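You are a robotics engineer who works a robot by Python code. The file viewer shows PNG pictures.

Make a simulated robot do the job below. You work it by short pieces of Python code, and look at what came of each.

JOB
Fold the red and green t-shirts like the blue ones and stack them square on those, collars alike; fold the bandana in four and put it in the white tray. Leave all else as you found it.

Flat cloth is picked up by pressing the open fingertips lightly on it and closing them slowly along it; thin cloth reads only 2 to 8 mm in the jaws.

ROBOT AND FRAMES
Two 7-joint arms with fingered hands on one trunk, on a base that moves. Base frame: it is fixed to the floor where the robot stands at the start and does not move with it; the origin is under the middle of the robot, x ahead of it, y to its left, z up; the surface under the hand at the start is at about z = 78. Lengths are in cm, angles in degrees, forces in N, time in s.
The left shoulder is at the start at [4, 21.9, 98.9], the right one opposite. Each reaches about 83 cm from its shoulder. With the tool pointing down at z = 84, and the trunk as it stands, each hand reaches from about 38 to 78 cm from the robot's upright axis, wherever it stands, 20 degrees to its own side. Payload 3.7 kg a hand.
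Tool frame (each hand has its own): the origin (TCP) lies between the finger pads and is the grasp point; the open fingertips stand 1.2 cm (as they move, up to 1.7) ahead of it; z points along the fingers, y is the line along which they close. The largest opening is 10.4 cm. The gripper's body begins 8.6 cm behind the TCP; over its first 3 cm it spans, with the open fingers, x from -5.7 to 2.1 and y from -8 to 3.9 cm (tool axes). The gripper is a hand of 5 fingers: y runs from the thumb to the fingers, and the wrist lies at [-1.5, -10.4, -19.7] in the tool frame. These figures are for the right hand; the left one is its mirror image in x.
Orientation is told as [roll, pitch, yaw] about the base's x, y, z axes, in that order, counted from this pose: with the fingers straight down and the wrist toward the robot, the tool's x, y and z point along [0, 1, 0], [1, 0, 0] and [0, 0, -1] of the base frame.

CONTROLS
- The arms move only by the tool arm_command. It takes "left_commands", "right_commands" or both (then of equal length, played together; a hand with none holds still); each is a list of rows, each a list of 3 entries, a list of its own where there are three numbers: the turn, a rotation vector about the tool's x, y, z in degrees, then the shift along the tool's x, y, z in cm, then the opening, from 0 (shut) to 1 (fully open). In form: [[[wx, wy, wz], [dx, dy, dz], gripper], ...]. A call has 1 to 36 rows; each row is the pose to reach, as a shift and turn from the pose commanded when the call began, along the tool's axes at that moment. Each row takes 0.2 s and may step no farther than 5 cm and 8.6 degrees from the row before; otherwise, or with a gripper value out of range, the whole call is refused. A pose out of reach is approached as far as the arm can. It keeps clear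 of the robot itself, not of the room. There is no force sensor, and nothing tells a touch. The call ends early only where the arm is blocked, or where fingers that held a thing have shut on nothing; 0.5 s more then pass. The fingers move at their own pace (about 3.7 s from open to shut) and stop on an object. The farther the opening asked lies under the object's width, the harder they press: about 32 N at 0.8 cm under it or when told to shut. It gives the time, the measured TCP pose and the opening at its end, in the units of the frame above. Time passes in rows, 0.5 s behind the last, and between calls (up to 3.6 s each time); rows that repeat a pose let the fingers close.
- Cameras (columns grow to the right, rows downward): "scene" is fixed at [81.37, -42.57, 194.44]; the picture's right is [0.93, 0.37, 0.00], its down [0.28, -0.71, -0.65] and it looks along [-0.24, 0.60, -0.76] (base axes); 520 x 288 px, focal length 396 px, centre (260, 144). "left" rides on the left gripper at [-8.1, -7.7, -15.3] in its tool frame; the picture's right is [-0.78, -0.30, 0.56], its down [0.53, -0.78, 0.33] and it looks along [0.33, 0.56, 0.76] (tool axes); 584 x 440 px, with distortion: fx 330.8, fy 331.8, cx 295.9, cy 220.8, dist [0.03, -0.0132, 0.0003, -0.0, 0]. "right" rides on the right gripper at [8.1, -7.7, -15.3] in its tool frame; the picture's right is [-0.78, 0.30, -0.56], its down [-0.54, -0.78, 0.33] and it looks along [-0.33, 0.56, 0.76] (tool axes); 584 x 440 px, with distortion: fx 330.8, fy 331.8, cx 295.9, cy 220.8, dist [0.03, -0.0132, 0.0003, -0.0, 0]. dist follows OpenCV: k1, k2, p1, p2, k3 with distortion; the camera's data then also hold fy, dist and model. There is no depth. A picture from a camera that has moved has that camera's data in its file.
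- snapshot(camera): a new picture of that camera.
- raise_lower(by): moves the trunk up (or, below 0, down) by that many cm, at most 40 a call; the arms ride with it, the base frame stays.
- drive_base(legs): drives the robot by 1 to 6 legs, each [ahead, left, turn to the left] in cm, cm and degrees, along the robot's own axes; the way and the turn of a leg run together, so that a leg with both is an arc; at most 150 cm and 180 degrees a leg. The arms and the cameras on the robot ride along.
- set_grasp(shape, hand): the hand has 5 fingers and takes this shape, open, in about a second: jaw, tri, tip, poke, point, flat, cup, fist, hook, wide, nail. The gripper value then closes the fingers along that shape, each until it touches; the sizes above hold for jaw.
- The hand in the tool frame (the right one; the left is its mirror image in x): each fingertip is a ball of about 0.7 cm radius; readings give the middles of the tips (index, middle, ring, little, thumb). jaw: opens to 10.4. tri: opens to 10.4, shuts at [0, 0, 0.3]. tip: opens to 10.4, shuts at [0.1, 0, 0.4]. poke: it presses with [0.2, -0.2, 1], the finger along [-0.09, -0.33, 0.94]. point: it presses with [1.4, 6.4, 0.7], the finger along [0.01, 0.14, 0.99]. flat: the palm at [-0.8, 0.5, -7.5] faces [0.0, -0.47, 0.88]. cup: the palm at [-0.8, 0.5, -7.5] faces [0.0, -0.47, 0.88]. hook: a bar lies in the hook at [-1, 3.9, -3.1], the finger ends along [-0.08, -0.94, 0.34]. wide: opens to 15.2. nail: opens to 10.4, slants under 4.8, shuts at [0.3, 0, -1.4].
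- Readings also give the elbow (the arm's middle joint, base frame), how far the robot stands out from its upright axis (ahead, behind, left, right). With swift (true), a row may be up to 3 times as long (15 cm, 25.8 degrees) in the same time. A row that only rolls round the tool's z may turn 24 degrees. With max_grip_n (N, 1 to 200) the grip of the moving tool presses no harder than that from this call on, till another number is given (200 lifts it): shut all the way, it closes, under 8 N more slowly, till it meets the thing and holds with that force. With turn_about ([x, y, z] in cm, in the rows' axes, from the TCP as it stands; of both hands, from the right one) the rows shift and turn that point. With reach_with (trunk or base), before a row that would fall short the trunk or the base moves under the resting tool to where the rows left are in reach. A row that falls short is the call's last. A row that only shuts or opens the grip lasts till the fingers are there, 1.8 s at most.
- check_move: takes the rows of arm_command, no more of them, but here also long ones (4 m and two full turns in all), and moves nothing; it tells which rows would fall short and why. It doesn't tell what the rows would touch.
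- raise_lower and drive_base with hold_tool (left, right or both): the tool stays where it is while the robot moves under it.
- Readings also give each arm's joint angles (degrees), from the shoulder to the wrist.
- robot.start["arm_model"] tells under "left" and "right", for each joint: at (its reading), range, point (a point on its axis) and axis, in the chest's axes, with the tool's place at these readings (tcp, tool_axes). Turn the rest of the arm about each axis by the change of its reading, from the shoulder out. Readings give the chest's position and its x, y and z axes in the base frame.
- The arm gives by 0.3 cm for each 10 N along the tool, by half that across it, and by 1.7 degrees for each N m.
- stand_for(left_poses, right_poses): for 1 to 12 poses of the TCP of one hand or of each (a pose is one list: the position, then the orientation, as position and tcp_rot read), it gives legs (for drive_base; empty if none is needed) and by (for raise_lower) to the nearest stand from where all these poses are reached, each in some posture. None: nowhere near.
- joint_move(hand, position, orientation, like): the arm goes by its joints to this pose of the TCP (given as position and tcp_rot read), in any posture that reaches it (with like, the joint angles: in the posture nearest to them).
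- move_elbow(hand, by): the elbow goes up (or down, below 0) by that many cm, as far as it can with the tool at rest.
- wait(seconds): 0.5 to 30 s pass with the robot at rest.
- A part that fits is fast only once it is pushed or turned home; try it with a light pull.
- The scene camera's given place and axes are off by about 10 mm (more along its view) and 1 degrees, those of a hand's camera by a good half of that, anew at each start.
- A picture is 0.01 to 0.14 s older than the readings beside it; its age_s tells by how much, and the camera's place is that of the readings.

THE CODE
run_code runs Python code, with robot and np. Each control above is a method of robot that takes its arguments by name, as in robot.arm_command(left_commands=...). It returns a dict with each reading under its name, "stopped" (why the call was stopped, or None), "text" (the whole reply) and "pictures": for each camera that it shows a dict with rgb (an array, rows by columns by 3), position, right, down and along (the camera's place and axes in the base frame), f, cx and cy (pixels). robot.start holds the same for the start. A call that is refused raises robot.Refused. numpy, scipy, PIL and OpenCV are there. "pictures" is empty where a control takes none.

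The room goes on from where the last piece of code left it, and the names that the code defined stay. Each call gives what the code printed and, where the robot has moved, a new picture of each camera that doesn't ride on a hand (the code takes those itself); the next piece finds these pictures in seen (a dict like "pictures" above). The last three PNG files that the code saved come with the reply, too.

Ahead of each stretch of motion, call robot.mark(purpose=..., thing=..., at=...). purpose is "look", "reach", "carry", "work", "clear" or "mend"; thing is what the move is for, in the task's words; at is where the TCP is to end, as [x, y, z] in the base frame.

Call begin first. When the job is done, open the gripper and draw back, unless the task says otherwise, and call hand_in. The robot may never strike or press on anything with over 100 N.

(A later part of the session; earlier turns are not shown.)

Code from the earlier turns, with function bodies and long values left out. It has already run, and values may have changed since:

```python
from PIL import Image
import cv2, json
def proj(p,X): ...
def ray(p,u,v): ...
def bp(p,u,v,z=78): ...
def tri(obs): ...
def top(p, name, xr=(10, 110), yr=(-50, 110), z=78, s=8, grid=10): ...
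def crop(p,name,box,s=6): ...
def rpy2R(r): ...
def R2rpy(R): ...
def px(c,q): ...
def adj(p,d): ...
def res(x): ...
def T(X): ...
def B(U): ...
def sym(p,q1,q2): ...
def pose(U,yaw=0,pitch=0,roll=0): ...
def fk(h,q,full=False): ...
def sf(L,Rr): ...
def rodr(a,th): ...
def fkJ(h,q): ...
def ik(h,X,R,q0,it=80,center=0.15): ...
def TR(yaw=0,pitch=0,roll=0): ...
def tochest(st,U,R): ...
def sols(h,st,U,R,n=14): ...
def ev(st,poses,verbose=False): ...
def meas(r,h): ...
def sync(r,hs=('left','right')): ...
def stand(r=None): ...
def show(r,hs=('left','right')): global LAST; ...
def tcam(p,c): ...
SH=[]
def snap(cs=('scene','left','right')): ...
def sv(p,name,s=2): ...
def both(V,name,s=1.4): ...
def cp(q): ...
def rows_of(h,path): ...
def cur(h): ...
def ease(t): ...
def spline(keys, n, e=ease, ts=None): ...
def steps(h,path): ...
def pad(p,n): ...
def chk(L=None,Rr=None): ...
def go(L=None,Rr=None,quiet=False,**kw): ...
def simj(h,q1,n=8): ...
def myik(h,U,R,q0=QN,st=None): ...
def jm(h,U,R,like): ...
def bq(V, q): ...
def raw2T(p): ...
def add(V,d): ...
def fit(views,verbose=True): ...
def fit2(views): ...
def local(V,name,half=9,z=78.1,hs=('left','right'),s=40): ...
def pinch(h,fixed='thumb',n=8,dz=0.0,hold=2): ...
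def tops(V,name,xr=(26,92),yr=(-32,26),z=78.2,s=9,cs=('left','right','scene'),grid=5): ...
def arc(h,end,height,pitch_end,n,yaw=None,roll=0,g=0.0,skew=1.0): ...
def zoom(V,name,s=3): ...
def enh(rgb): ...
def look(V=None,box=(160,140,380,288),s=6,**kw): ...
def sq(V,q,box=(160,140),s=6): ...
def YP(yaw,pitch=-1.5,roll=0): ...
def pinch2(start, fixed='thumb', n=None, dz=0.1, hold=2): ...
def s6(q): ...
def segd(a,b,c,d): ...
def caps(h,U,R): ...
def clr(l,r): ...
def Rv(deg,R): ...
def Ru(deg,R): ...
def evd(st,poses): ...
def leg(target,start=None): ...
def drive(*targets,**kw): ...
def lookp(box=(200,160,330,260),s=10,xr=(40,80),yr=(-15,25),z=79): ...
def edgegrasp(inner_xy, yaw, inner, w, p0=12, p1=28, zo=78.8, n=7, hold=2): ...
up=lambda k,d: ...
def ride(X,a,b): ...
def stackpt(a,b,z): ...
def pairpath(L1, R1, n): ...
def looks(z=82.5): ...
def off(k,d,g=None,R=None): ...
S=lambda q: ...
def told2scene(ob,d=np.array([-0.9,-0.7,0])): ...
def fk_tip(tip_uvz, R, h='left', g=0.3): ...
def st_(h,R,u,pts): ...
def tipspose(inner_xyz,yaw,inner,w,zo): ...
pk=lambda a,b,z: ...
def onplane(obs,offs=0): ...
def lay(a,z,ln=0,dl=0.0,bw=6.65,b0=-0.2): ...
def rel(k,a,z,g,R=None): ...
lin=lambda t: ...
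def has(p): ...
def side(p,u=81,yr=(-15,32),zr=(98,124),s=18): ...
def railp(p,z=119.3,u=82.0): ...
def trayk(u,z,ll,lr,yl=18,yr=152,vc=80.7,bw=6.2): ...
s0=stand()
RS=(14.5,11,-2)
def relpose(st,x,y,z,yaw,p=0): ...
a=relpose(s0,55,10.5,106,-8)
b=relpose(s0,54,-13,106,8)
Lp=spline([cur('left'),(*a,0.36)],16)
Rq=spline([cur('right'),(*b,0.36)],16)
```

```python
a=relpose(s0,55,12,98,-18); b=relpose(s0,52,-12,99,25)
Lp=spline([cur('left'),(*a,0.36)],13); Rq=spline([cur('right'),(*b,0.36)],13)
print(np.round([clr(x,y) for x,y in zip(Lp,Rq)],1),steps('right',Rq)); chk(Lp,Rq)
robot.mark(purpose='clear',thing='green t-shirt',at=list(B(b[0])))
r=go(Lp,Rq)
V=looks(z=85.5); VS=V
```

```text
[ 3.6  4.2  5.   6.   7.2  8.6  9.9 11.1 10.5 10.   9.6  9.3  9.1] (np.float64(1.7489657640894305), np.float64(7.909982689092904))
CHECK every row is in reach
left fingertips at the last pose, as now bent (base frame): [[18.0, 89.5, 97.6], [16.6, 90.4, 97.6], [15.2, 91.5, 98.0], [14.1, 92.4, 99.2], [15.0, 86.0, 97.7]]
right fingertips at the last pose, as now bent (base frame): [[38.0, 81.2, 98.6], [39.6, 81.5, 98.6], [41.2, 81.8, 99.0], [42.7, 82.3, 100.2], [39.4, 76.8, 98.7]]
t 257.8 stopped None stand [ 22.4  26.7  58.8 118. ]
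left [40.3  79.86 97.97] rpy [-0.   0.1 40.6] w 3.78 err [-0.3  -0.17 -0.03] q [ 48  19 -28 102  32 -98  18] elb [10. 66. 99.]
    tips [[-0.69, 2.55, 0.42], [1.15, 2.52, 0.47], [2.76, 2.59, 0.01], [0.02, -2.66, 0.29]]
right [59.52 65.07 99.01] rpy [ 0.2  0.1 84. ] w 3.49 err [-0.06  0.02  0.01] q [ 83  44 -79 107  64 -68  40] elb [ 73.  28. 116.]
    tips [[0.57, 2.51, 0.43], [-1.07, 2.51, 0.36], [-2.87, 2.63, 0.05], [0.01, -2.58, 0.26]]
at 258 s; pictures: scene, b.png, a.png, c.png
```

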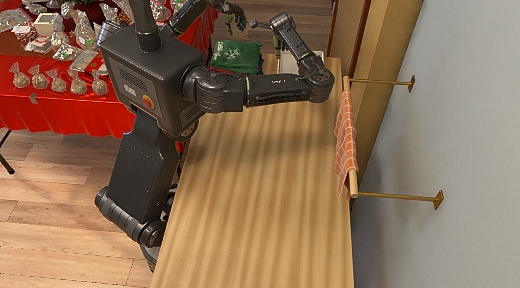

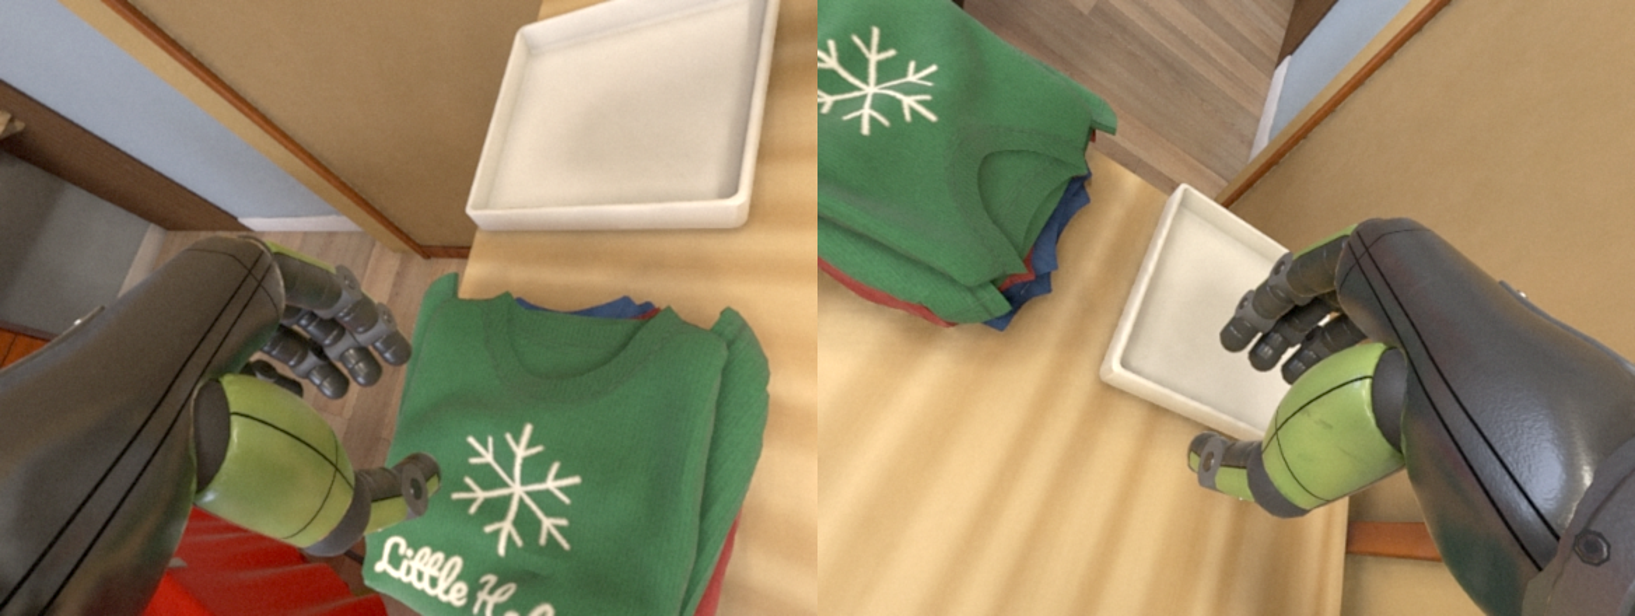

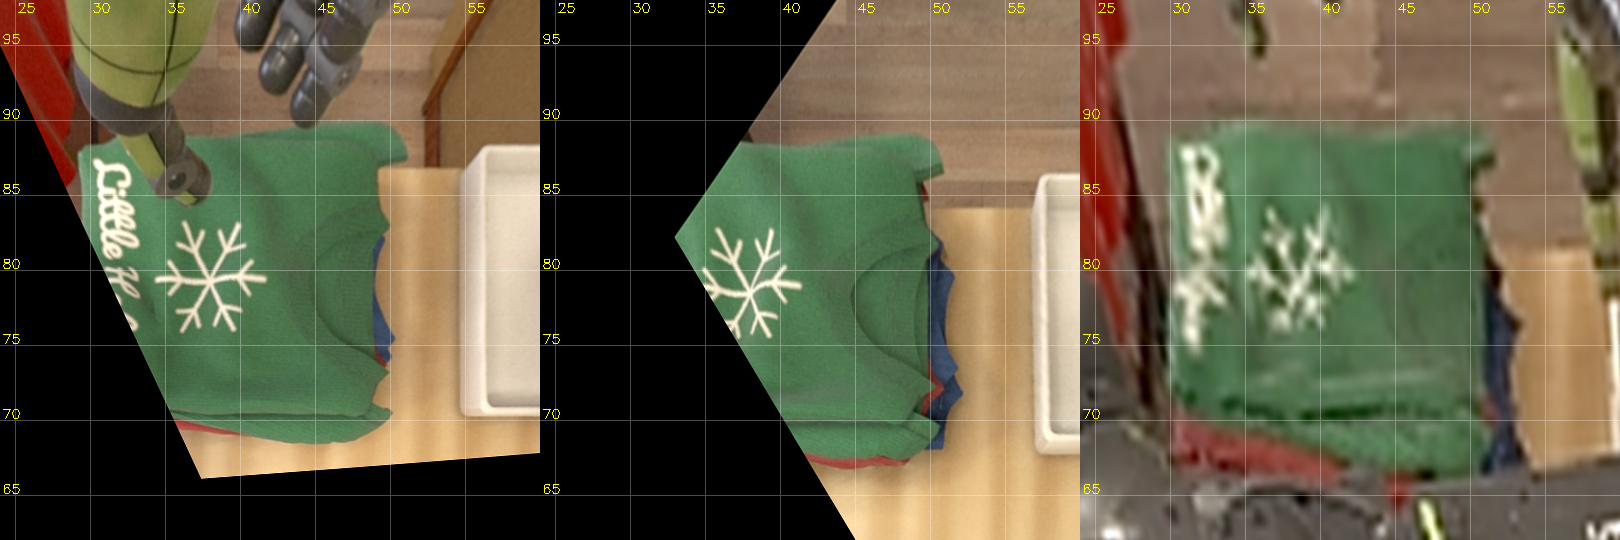

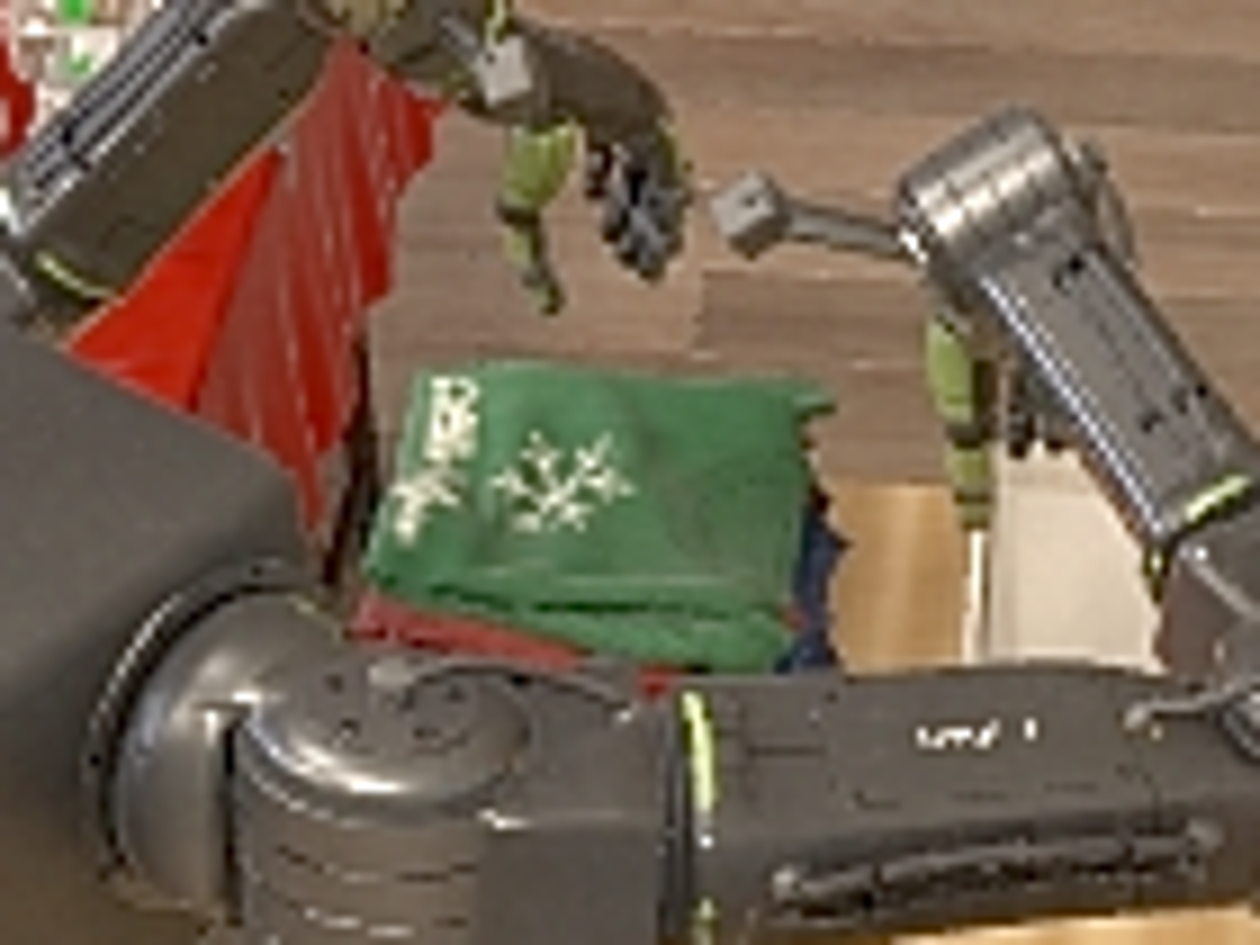

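```python
for nm,(a,b) in dict(nearR=((742,200),(1110,365)),nearL=((470,210),(1184,186))).items(): print(nm,tri([bq(V,a),bq(V,b)]))
for z in (80.5,81): print(z,[np.round(bp(*bq(V,q),z),1)[:2].tolist() for q in [(745,203),(468,211),(522,25)]],[np.round(bp(*bq(V,q),z),1)[:2].tolist() for q in [(1107,366),(1184,184)]])
robot.mark(purpose='reach',thing='bandana',at=list(B([82,20.6,117.5])))
r=drive(RS)
Lh=(np.array([80.5,20.6,124.]),YP(-7,-8),0.42); Rh=(np.array([80.5,-2.5,124.]),YP(7,-8),0.42)
Lp=spline([cur('left'),(np.array([71.,21,117.]),YP(-10,-8),0.4),(np.array([75.,20.7,123.]),YP(-8,-8),0.42),Lh],16)
Rq=spline([cur('right'),(np.array([70.,-2.5,117.]),YP(12,-8),0.4),(np.array([75.,-2.5,123.]),YP(8,-8),0.42),Rh],16)
print(np.round([clr(x,y) for x,y in zip(Lp,Rq)],1)); chk(Lp,Rq)
print(np.round([k[0] for k in Lp],1))
```

```text
nearR (array([58.66567868, 70.78466077, 81.08163709]), [array([2.2, 1.9]), array([ 2.1, -1.1])])
nearL (array([58.80278631, 90.81124663, 80.89903123]), [array([1.6, 1.6]), array([ 1.7, -1.1])])
80.5 [[59.0, 70.8], [59.2, 91.6], [80.0, 91.5]] [[58.4, 70.6], [58.7, 91.1]]
81 [[58.7, 70.8], [58.9, 91.2], [79.4, 91.1]] [[58.3, 70.4], [58.5, 90.6]]
[[-14.8 -10.4 -60.8]]
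t 261.0 stopped None stand [ 15.   11.   -1.9 118.1]
left [70.27 21.51 97.92] rpy [ -0.1   0.1 -20.1] w 3.78 err [ 29.67 -58.52  -0.08] q [ 48  19 -28 102  32 -98  18] elb [44. 41. 99.]
    tips [[-0.69, 2.55, 0.42], [1.15, 2.52, 0.47], [2.76, 2.59, 0.01], [0.02, -2.66, 0.29]]
right [66.66 -2.51 98.97] rpy [ 0.2  0.1 23.3] w 3.49 err [  7.09 -67.55  -0.03] q [ 83  44 -79 107  64 -68  40] elb [ 41. -32. 116.]
    tips [[0.57, 2.51, 0.43], [-1.07, 2.51, 0.36], [-2.87, 2.63, 0.05], [0.01, -2.58, 0.26]]
[9.1 8.9 8.6 8.1 7.6 7.1 6.4 5.8 5.1 4.5 4.  3.5 3.3 3.1 3.  2.9]
CHECK every row is in reach
left fingertips at the last pose, as now bent (base frame): [[74.1, 42.1, 124.0], [73.8, 43.7, 124.0], [73.5, 45.4, 124.4], [73.2, 46.9, 125.6], [68.8, 41.8, 123.4]]
right fingertips at the last pose, as now bent (base frame): [[80.0, 21.6, 124.0], [80.7, 20.0, 124.0], [81.4, 18.5, 124.4], [82.0, 17.1, 125.6], [75.6, 19.0, 123.4]]
[[ 70.3  21.5  99. ]
 [ 70.3  21.5 100.4]
 [ 70.3  21.4 102.3]
 [ 70.3  21.4 104.4]
 [ 70.4  21.3 106.7]
 [ 70.5  21.3 109.2]
 [ 70.6  21.2 111.7]
 [ 70.8  21.1 114.1]
 [ 71.   21.  116.5]
 [ 71.6  20.9 119. ]
 [ 73.   20.8 121.4]
 [ 74.7  20.7 122.8]
 [ 76.3  20.7 123.4]
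 [ 78.   20.6 123.8]
 [ 79.4  20.6 124. ]
 [ 80.5  20.6 124. ]]
at 261 s; pictures: scene
```

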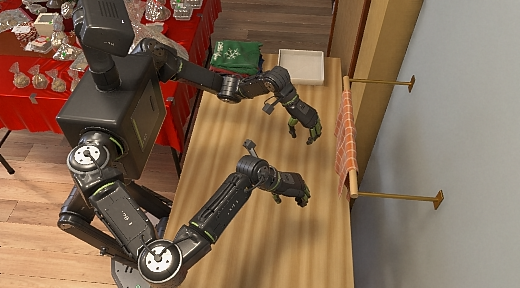

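```python
r=go(Lp,Rq)
V=snap(); Ve={c:dict(V[c],rgb=enh(V[c]['rgb'])) for c in V}
both(Ve,'b.png'); tops(Ve,'a.png',xr=(74,90),yr=(-14,32),z=117.5,s=20,grid=2)
```

```text
t 264.6 stopped None stand [ 15.1  11.   -1.9 118.1]
left [ 80.39  20.59 124.05] rpy [ 0.2 -8.1 -7.3] w 4.35 err [-0.11 -0.01  0.05] q [ 95  13 -44  63  43 -95  26] elb [ 51.  38. 123.]
    tips [[-0.56, 2.87, 0.37], [1.1, 2.86, 0.36], [2.77, 2.89, -0.04], [-0.03, -2.94, 0.27]]
right [ 80.39  -2.55 124.01] rpy [ 0.1 -7.8  7. ] w 4.22 err [-0.11 -0.05  0.01] q [108  19 -71  59  69 -80  29] elb [ 46. -21. 128.]
    tips [[0.59, 2.92, 0.3], [-1.09, 2.9, 0.39], [-2.79, 2.85, -0.05], [0.05, -2.96, 0.32]]
at 265 s; pictures: scene, b.png, a.png
```

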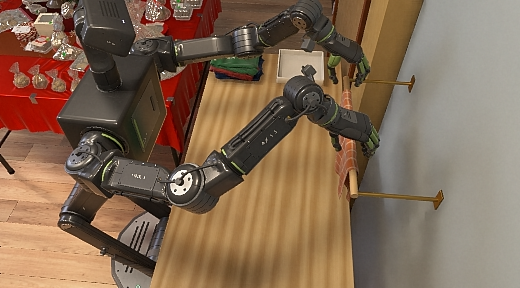

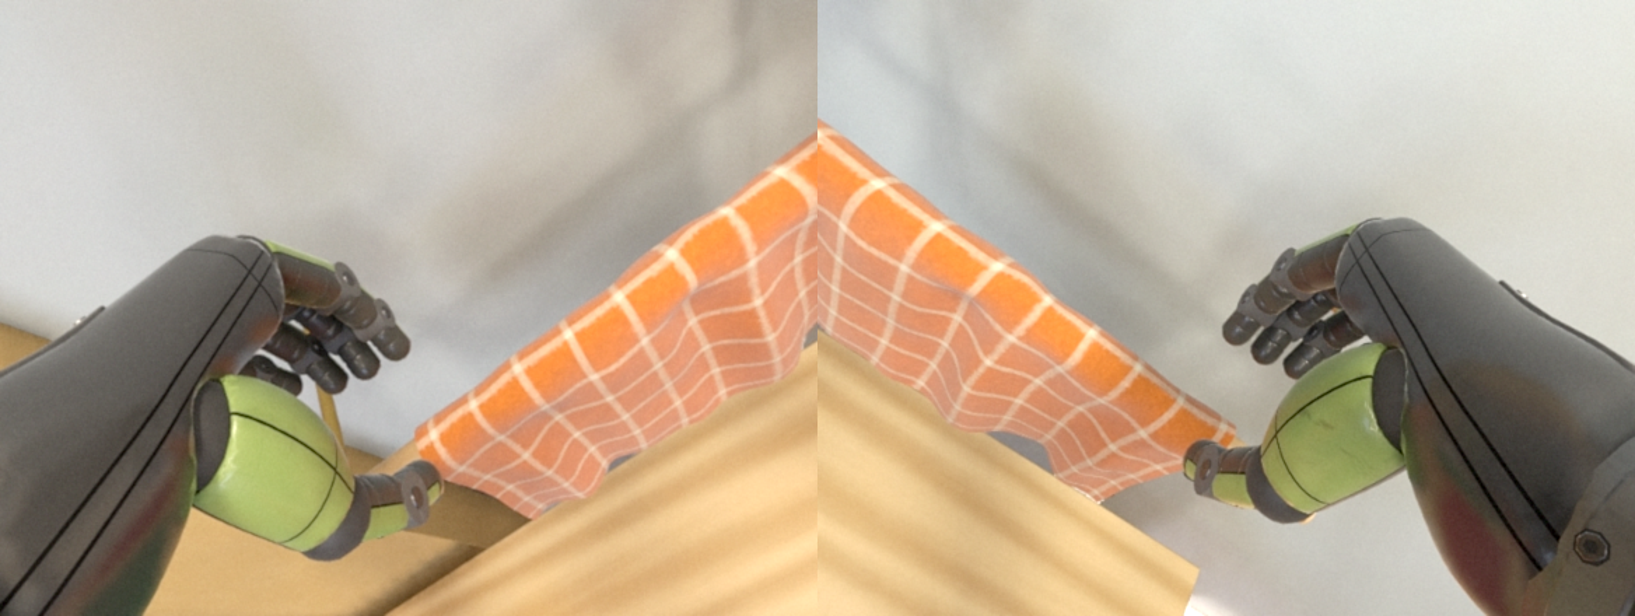

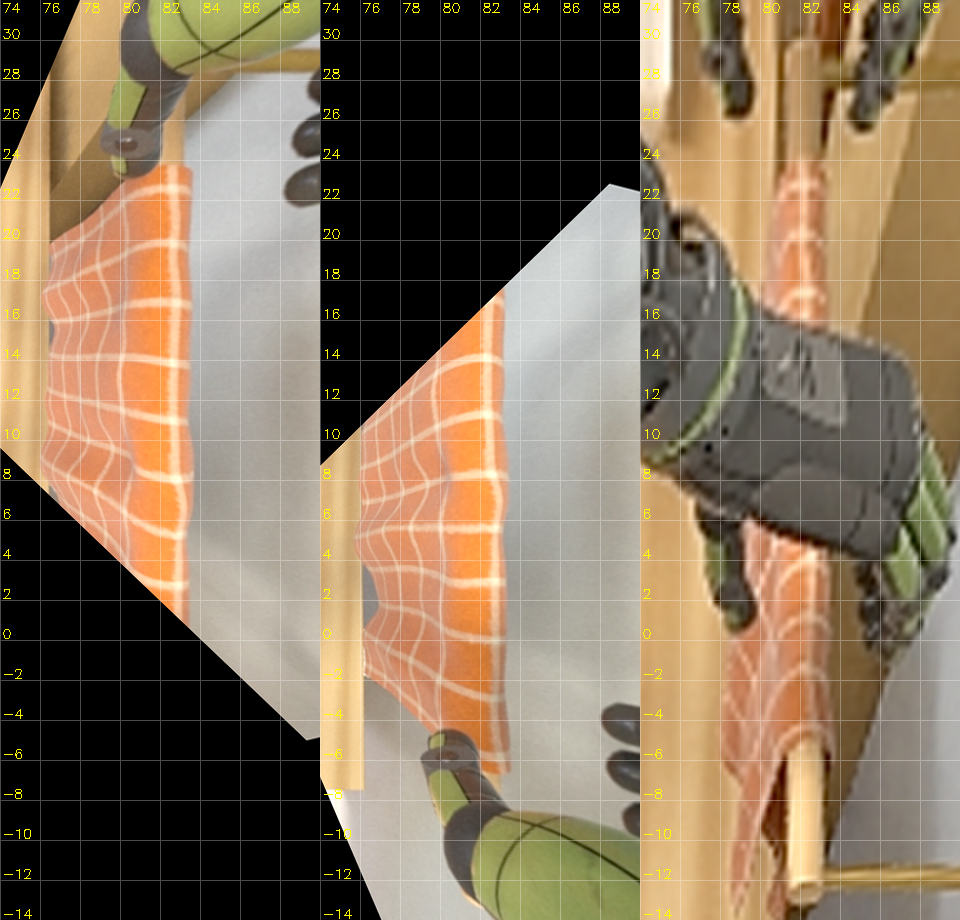

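```python
Lg=(np.array([82.15,20.6,117.8]),YP(-6,-4),0.42); Rg=(np.array([82.05,-3.2,117.8]),YP(6,-4),0.42)
Lp=spline([cur('left'),up(Lg,3.2),Lg],8); Rq=spline([cur('right'),up(Rg,3.2),Rg],8)
Lp+=[(Lg[0],Lg[1],g) for g in (0.36,0.3,0.24,0.18,0.12)]; Rq+=[(Rg[0],Rg[1],g) for g in (0.36,0.3,0.24,0.18,0.12)]
print(min(clr(x,y) for x,y in zip(Lp,Rq))); chk(Lp,Rq)
r=go(Lp,Rq,max_grip_n=12)
V=snap(); Ve={c:dict(V[c],rgb=enh(V[c]['rgb'])) for c in V}
both(Ve,'b.png'); zoom(Ve,'a.png')
```

```text
2.9477005448971827
CHECK every row is in reach
left fingertips at the last pose, as now bent (base frame): [[76.0, 42.6, 117.7], [75.7, 44.3, 117.7], [75.4, 46.0, 118.1], [75.2, 47.5, 119.3], [70.2, 42.2, 117.4]]
right fingertips at the last pose, as now bent (base frame): [[82.1, 21.5, 117.7], [82.7, 19.9, 117.7], [83.4, 18.3, 118.1], [84.0, 17.0, 119.3], [76.9, 18.7, 117.4]]
t 269.3 stopped None stand [ 14.8  11.   -1.9 118. ]
left [ 81.88  20.56 117.96] rpy [-0.1 -4.2 -6. ] w 1.76 err [-0.27 -0.04  0.16] q [ 90  13 -45  60  42 -92  26] elb [ 51.  37. 120.]
    tips [[-0.65, 1.55, 0.42], [1.07, 1.39, 0.29], [2.78, 1.03, 0.12], [-0.02, -1.75, 0.37]]
right [ 81.82  -3.23 117.88] rpy [ 0.2 -4.1  6. ] w 1.76 err [-0.23 -0.03  0.08] q [103  19 -74  56  69 -77  29] elb [ 47. -21. 125.]
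    tips [[0.52, 1.4, 0.46], [-1.12, 1.29, 0.26], [-2.73, 1.15, 0.14], [-0.03, -1.7, 0.3]]
at 269 s; pictures: scene, b.png, a.png
```

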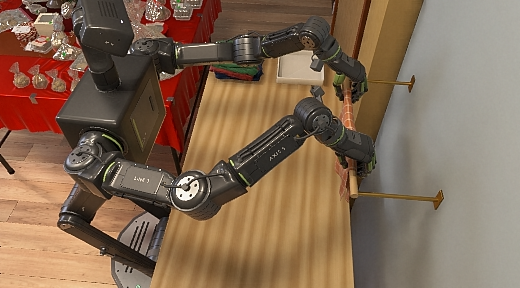

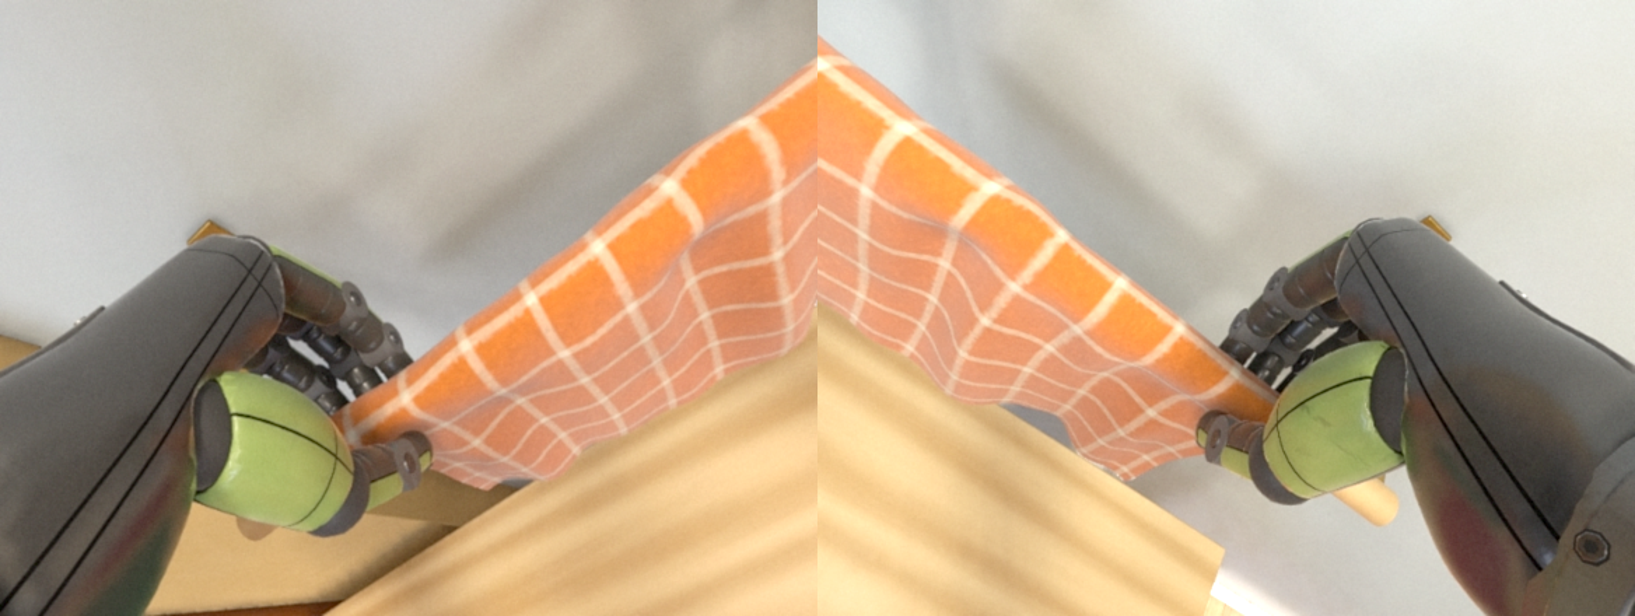

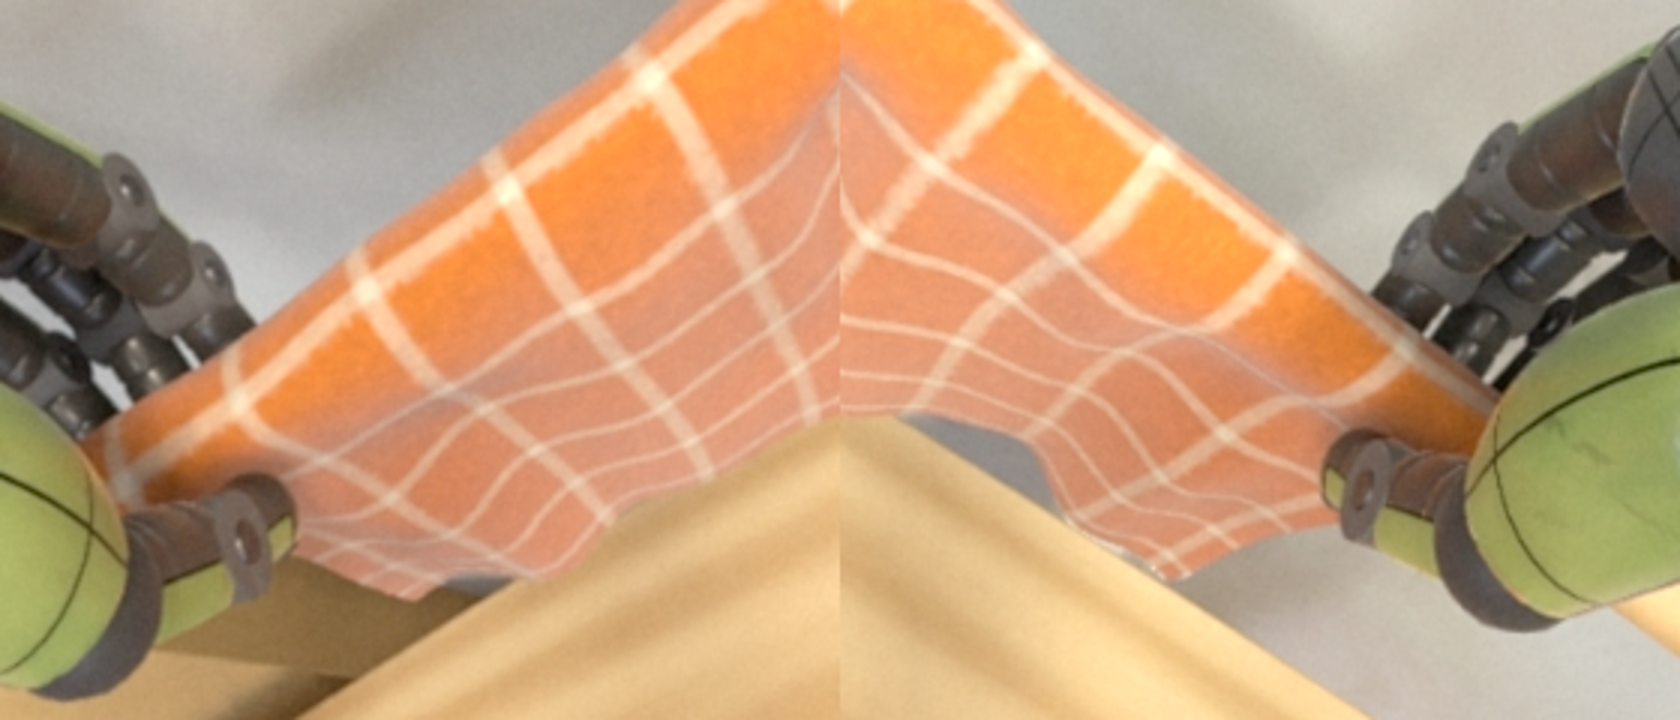

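```python
def rise(k,zs): return [(k[0]+[-0.3*min(1,(i+1)/3),0,z],k[1],0.0) for i,z in enumerate(zs)]
zs=np.r_[0.2,0.4,np.arange(0.55,2.3,0.12),2.45,2.7,3.0]
Lp=rise(Lg,zs); Rq=rise(Rg,zs)
robot.mark(purpose='work',thing='bandana',at=list(B(Lp[-1][0])))
r=go(Lp,Rq,max_grip_n=12)
V=snap(); Ve={c:dict(V[c],rgb=enh(V[c]['rgb'])) for c in V}
both(Ve,'b.png'); zoom(Ve,'a.png')
```

```text
t 273.8 stopped None stand [ 15.1  11.   -1.9 118. ]
left [ 81.82  20.59 120.85] rpy [-0.1 -4.  -6. ] w 1.02 err [-0.03 -0.01  0.05] q [ 94  11 -44  56  42 -94  25] elb [ 51.  36. 122.]
    tips [[-0.58, 1.08, 0.32], [1.17, 1.11, 0.27], [2.75, 0.71, -0.02], [-0.13, -0.56, 0.01]]
right [ 81.76  -3.26 120.86] rpy [ 0.2 -4.1  6. ] w 0.54 err [ 0.01 -0.06  0.06] q [106  17 -73  53  70 -80  27] elb [ 47. -20. 127.]
    tips [[0.69, 0.8, 0.38], [-1.0, 0.86, 0.31], [-2.71, 0.41, -0.04], [0.07, -0.53, 0.04]]
at 274 s; pictures: scene, b.png, a.png
```

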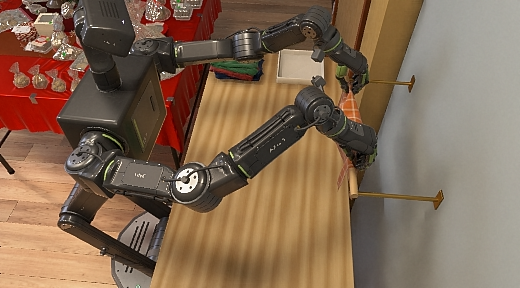

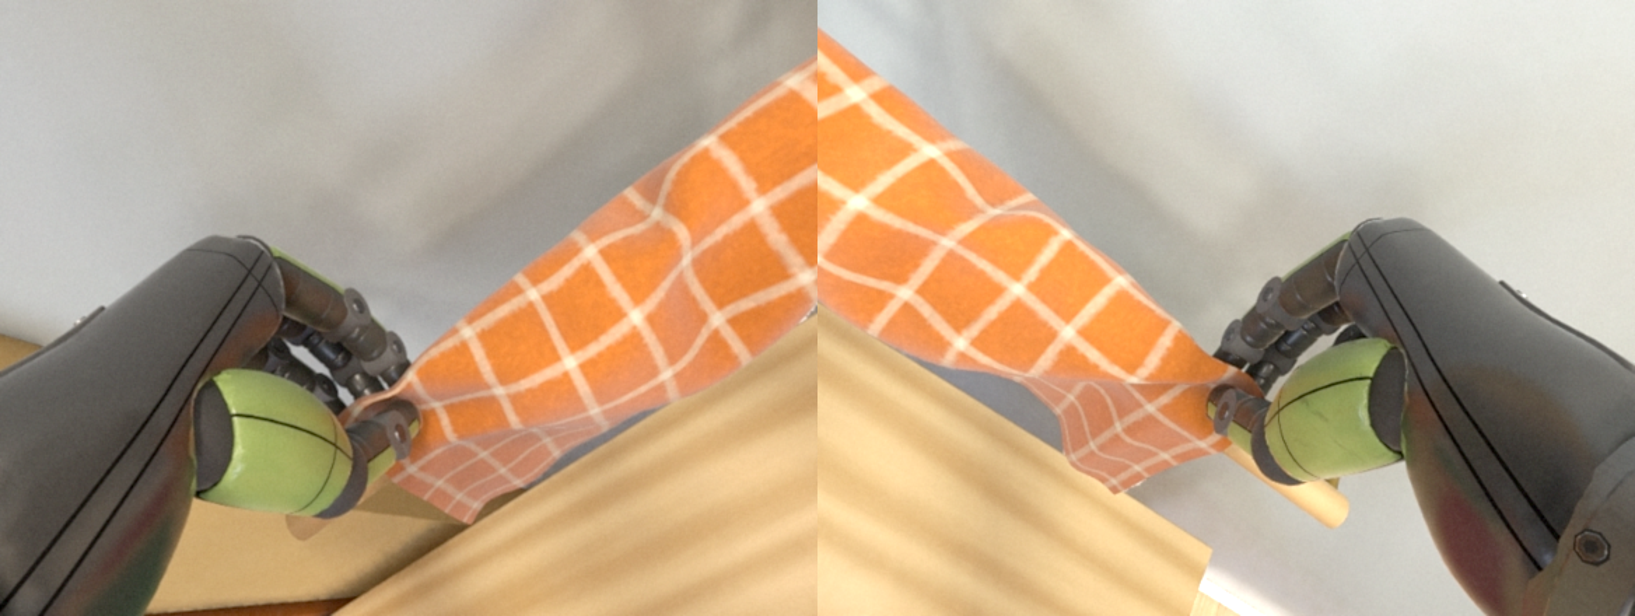

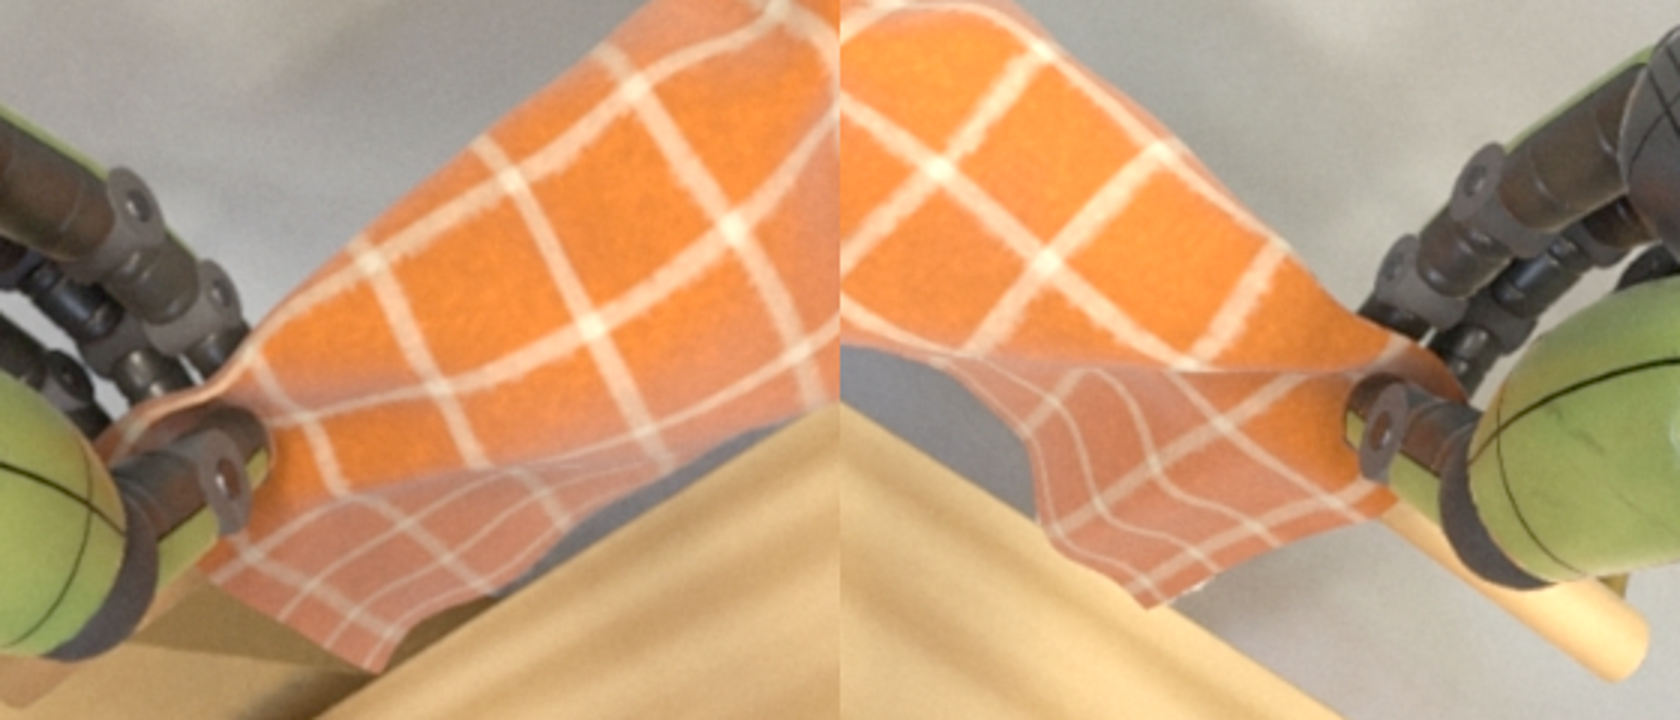

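```python
l0,r0=cur('left'),cur('right')
def pr(u,z,p,half=12.45,vc=8.7,yaw=5): return (np.array([u,vc+half,z]),YP(-yaw,p),0.0),(np.array([u,vc-half,z]),YP(yaw,p),0.0)
ks=[pr(81.5,123,-5,12.3),pr(77.5,127.5,-10),pr(71.5,127,-10),pr(68.5,122,-8)]
Lp=spline([l0]+[k[0] for k in ks],16); Rq=spline([r0]+[k[1] for k in ks],16)
chk(Lp,Rq)
robot.mark(purpose='carry',thing='bandana',at=list(B([55,21,80])))
r=go(Lp,Rq,max_grip_n=200)
V=snap(); Ve={c:dict(V[c],rgb=enh(V[c]['rgb'])) for c in V}
both(Ve,'b.png'); crop(Ve['scene'],'c.png',(260,50,400,220),7)
```

```text
CHECK every row is in reach
left fingertips at the last pose, as now bent (base frame): [[60.9, 39.0, 121.9], [60.7, 40.7, 121.9], [59.9, 42.3, 122.1], [59.6, 43.7, 123.4], [59.3, 39.2, 122.0]]
right fingertips at the last pose, as now bent (base frame): [[67.3, 16.4, 121.8], [68.0, 14.9, 121.9], [68.1, 13.1, 122.1], [68.6, 11.6, 123.3], [66.2, 15.4, 121.9]]
t 277.9 stopped None stand [ 15.   11.   -1.9 118. ]
left [ 68.36  21.13 122.02] rpy [-0.1 -8.  -4.9] w 0.06 err [-0.14 -0.02  0.02] q [  99   31  -58   98   62 -102   53] elb [ 48.  47. 123.]
    tips [[-0.69, 1.09, 0.55], [0.99, 0.65, 0.28], [2.78, 0.17, -0.08], [-0.19, -0.3, 0.07]]
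right [ 68.44  -3.75 122.07] rpy [ 0.1 -7.9  4.9] w 0.0 err [-0.06  0.    0.07] q [107  36 -71  96  71 -90  51] elb [ 43. -29. 127.]
    tips [[0.65, 0.85, 0.48], [-0.88, 0.87, 0.42], [-2.77, 0.14, -0.04], [0.16, -0.4, 0.17]]
at 278 s; pictures: scene, b.png, c.png
```

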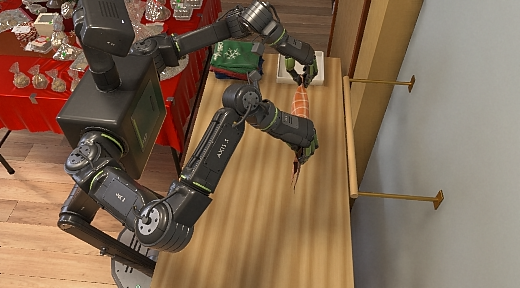

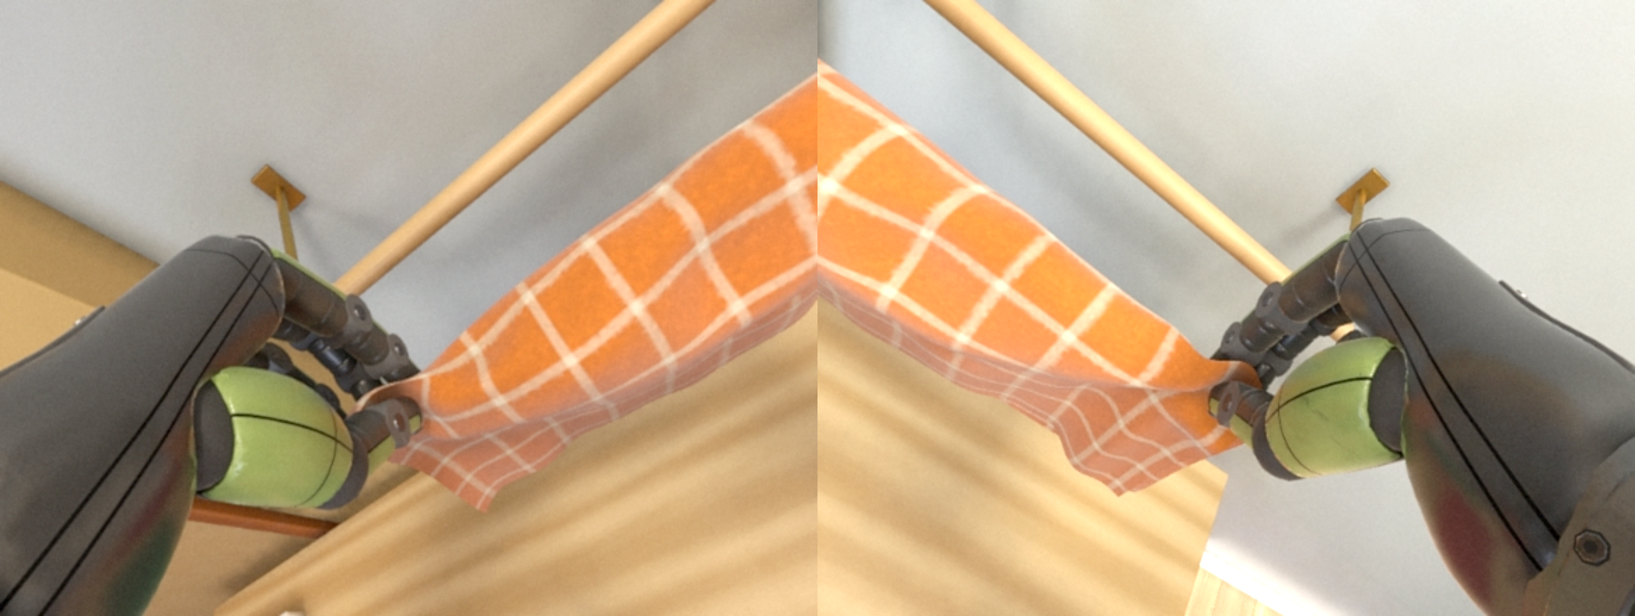

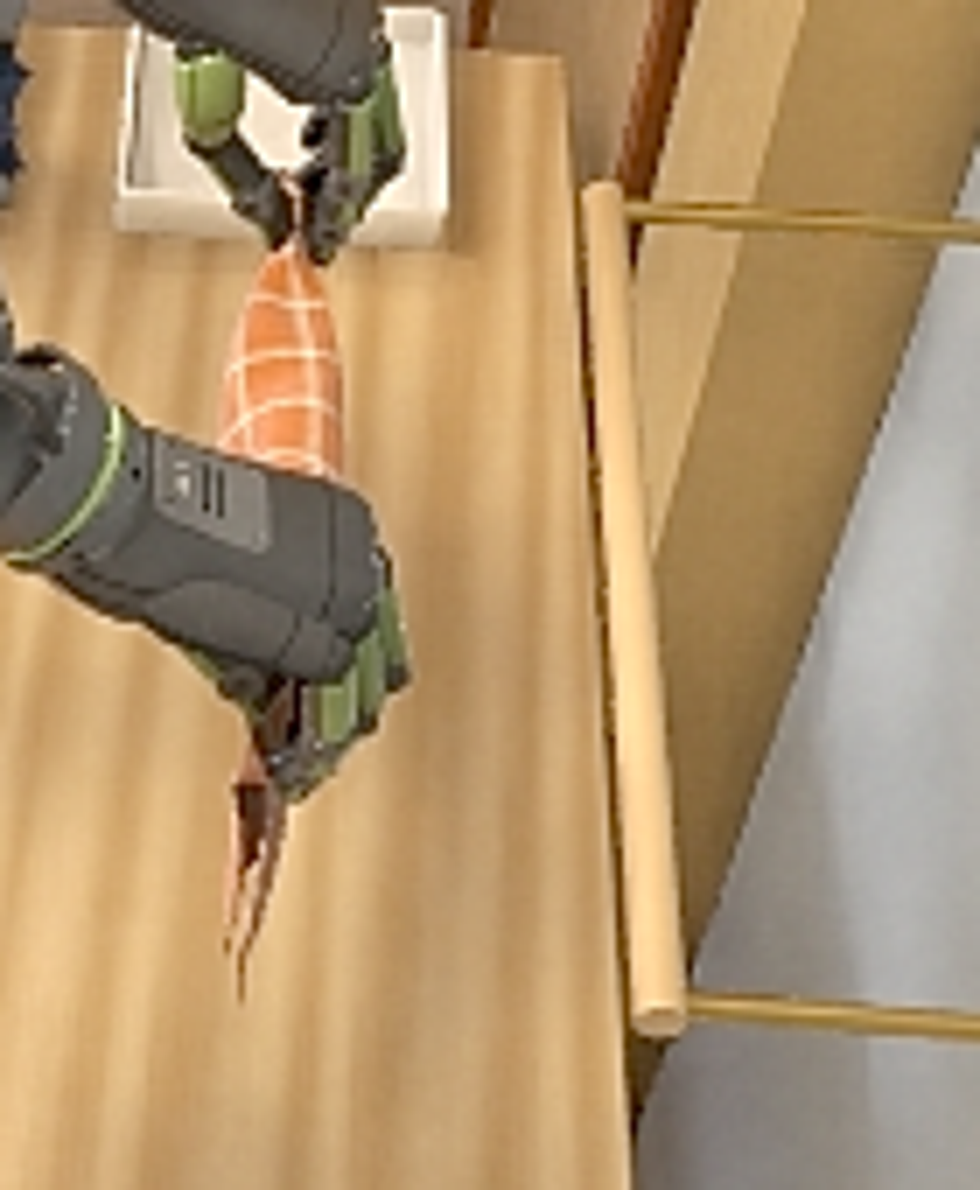

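```python
l0,r0=cur('left'),cur('right')
ks=[pr(70.5,108,-3),pr(72.8,98,0),pr(70.8,93.3,-1),pr(65.3,89.8,-4),pr(59.5,84,-9),pr(55.8,80.1,-12)]
Lp=spline([l0]+[k[0] for k in ks],30); Rq=spline([r0]+[k[1] for k in ks],30)
print(np.round([k[0][[0,2]] for k in Lp],1).tolist()); chk(Lp,Rq)
r=go(Lp,Rq)
V=lookp(box=(220,140,330,260),s=8,xr=(45,80),yr=(-12,30),z=78.4)
```

```text
[[68.6, 121.3], [68.7, 120.4], [68.8, 119.4], [68.9, 118.1], [69.1, 116.7], [69.3, 115.2], [69.6, 113.6], [69.8, 111.8], [70.2, 109.9], [70.5, 108.0], [71.0, 106.0], [71.6, 103.9], [72.2, 101.8], [72.7, 99.7], [72.8, 97.6], [72.1, 95.4], [71.0, 93.5], [69.6, 92.2], [67.6, 91.2], [65.8, 90.1], [64.2, 88.9], [62.9, 87.6], [61.6, 86.3], [60.5, 85.1], [59.4, 83.9], [58.5, 82.9], [57.6, 82.0], [56.9, 81.2], [56.3, 80.6], [55.8, 80.1]]
CHECK every row is in reach
left fingertips at the last pose, as now bent (base frame): [[48.9, 35.4, 79.9], [48.2, 37.0, 80.0], [47.3, 38.7, 80.2], [46.9, 40.1, 81.4], [47.4, 35.6, 80.0]]
right fingertips at the last pose, as now bent (base frame): [[55.2, 12.9, 79.8], [55.7, 11.5, 79.9], [55.7, 9.5, 80.1], [56.2, 8.0, 81.4], [54.2, 11.9, 79.9]]
t 286.4 stopped None stand [ 14.8  11.   -1.9 118.1]
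left [55.68 21.14 80.16] rpy [  0.2 -12.   -5.1] w 0.06 err [-0.12 -0.01  0.06] q [ 43  44 -86 126  -3 -80  85] elb [ 37.  53. 101.]
    tips [[-0.69, 1.09, 0.55], [0.99, 0.65, 0.28], [2.78, 0.17, -0.08], [-0.19, -0.3, 0.07]]
right [55.84 -3.76 80.08] rpy [  0.1 -12.1   4.9] w 0.0 err [ 0.04 -0.01 -0.02] q [ 53  49 -96 125   0 -71  89] elb [ 35. -34. 105.]
    tips [[0.65, 0.85, 0.48], [-1.27, 0.67, 0.4], [-2.77, 0.14, -0.04], [0.01, -0.28, 0.07]]
at 286 s; pictures: scene, b.png, a.png, c.png
```

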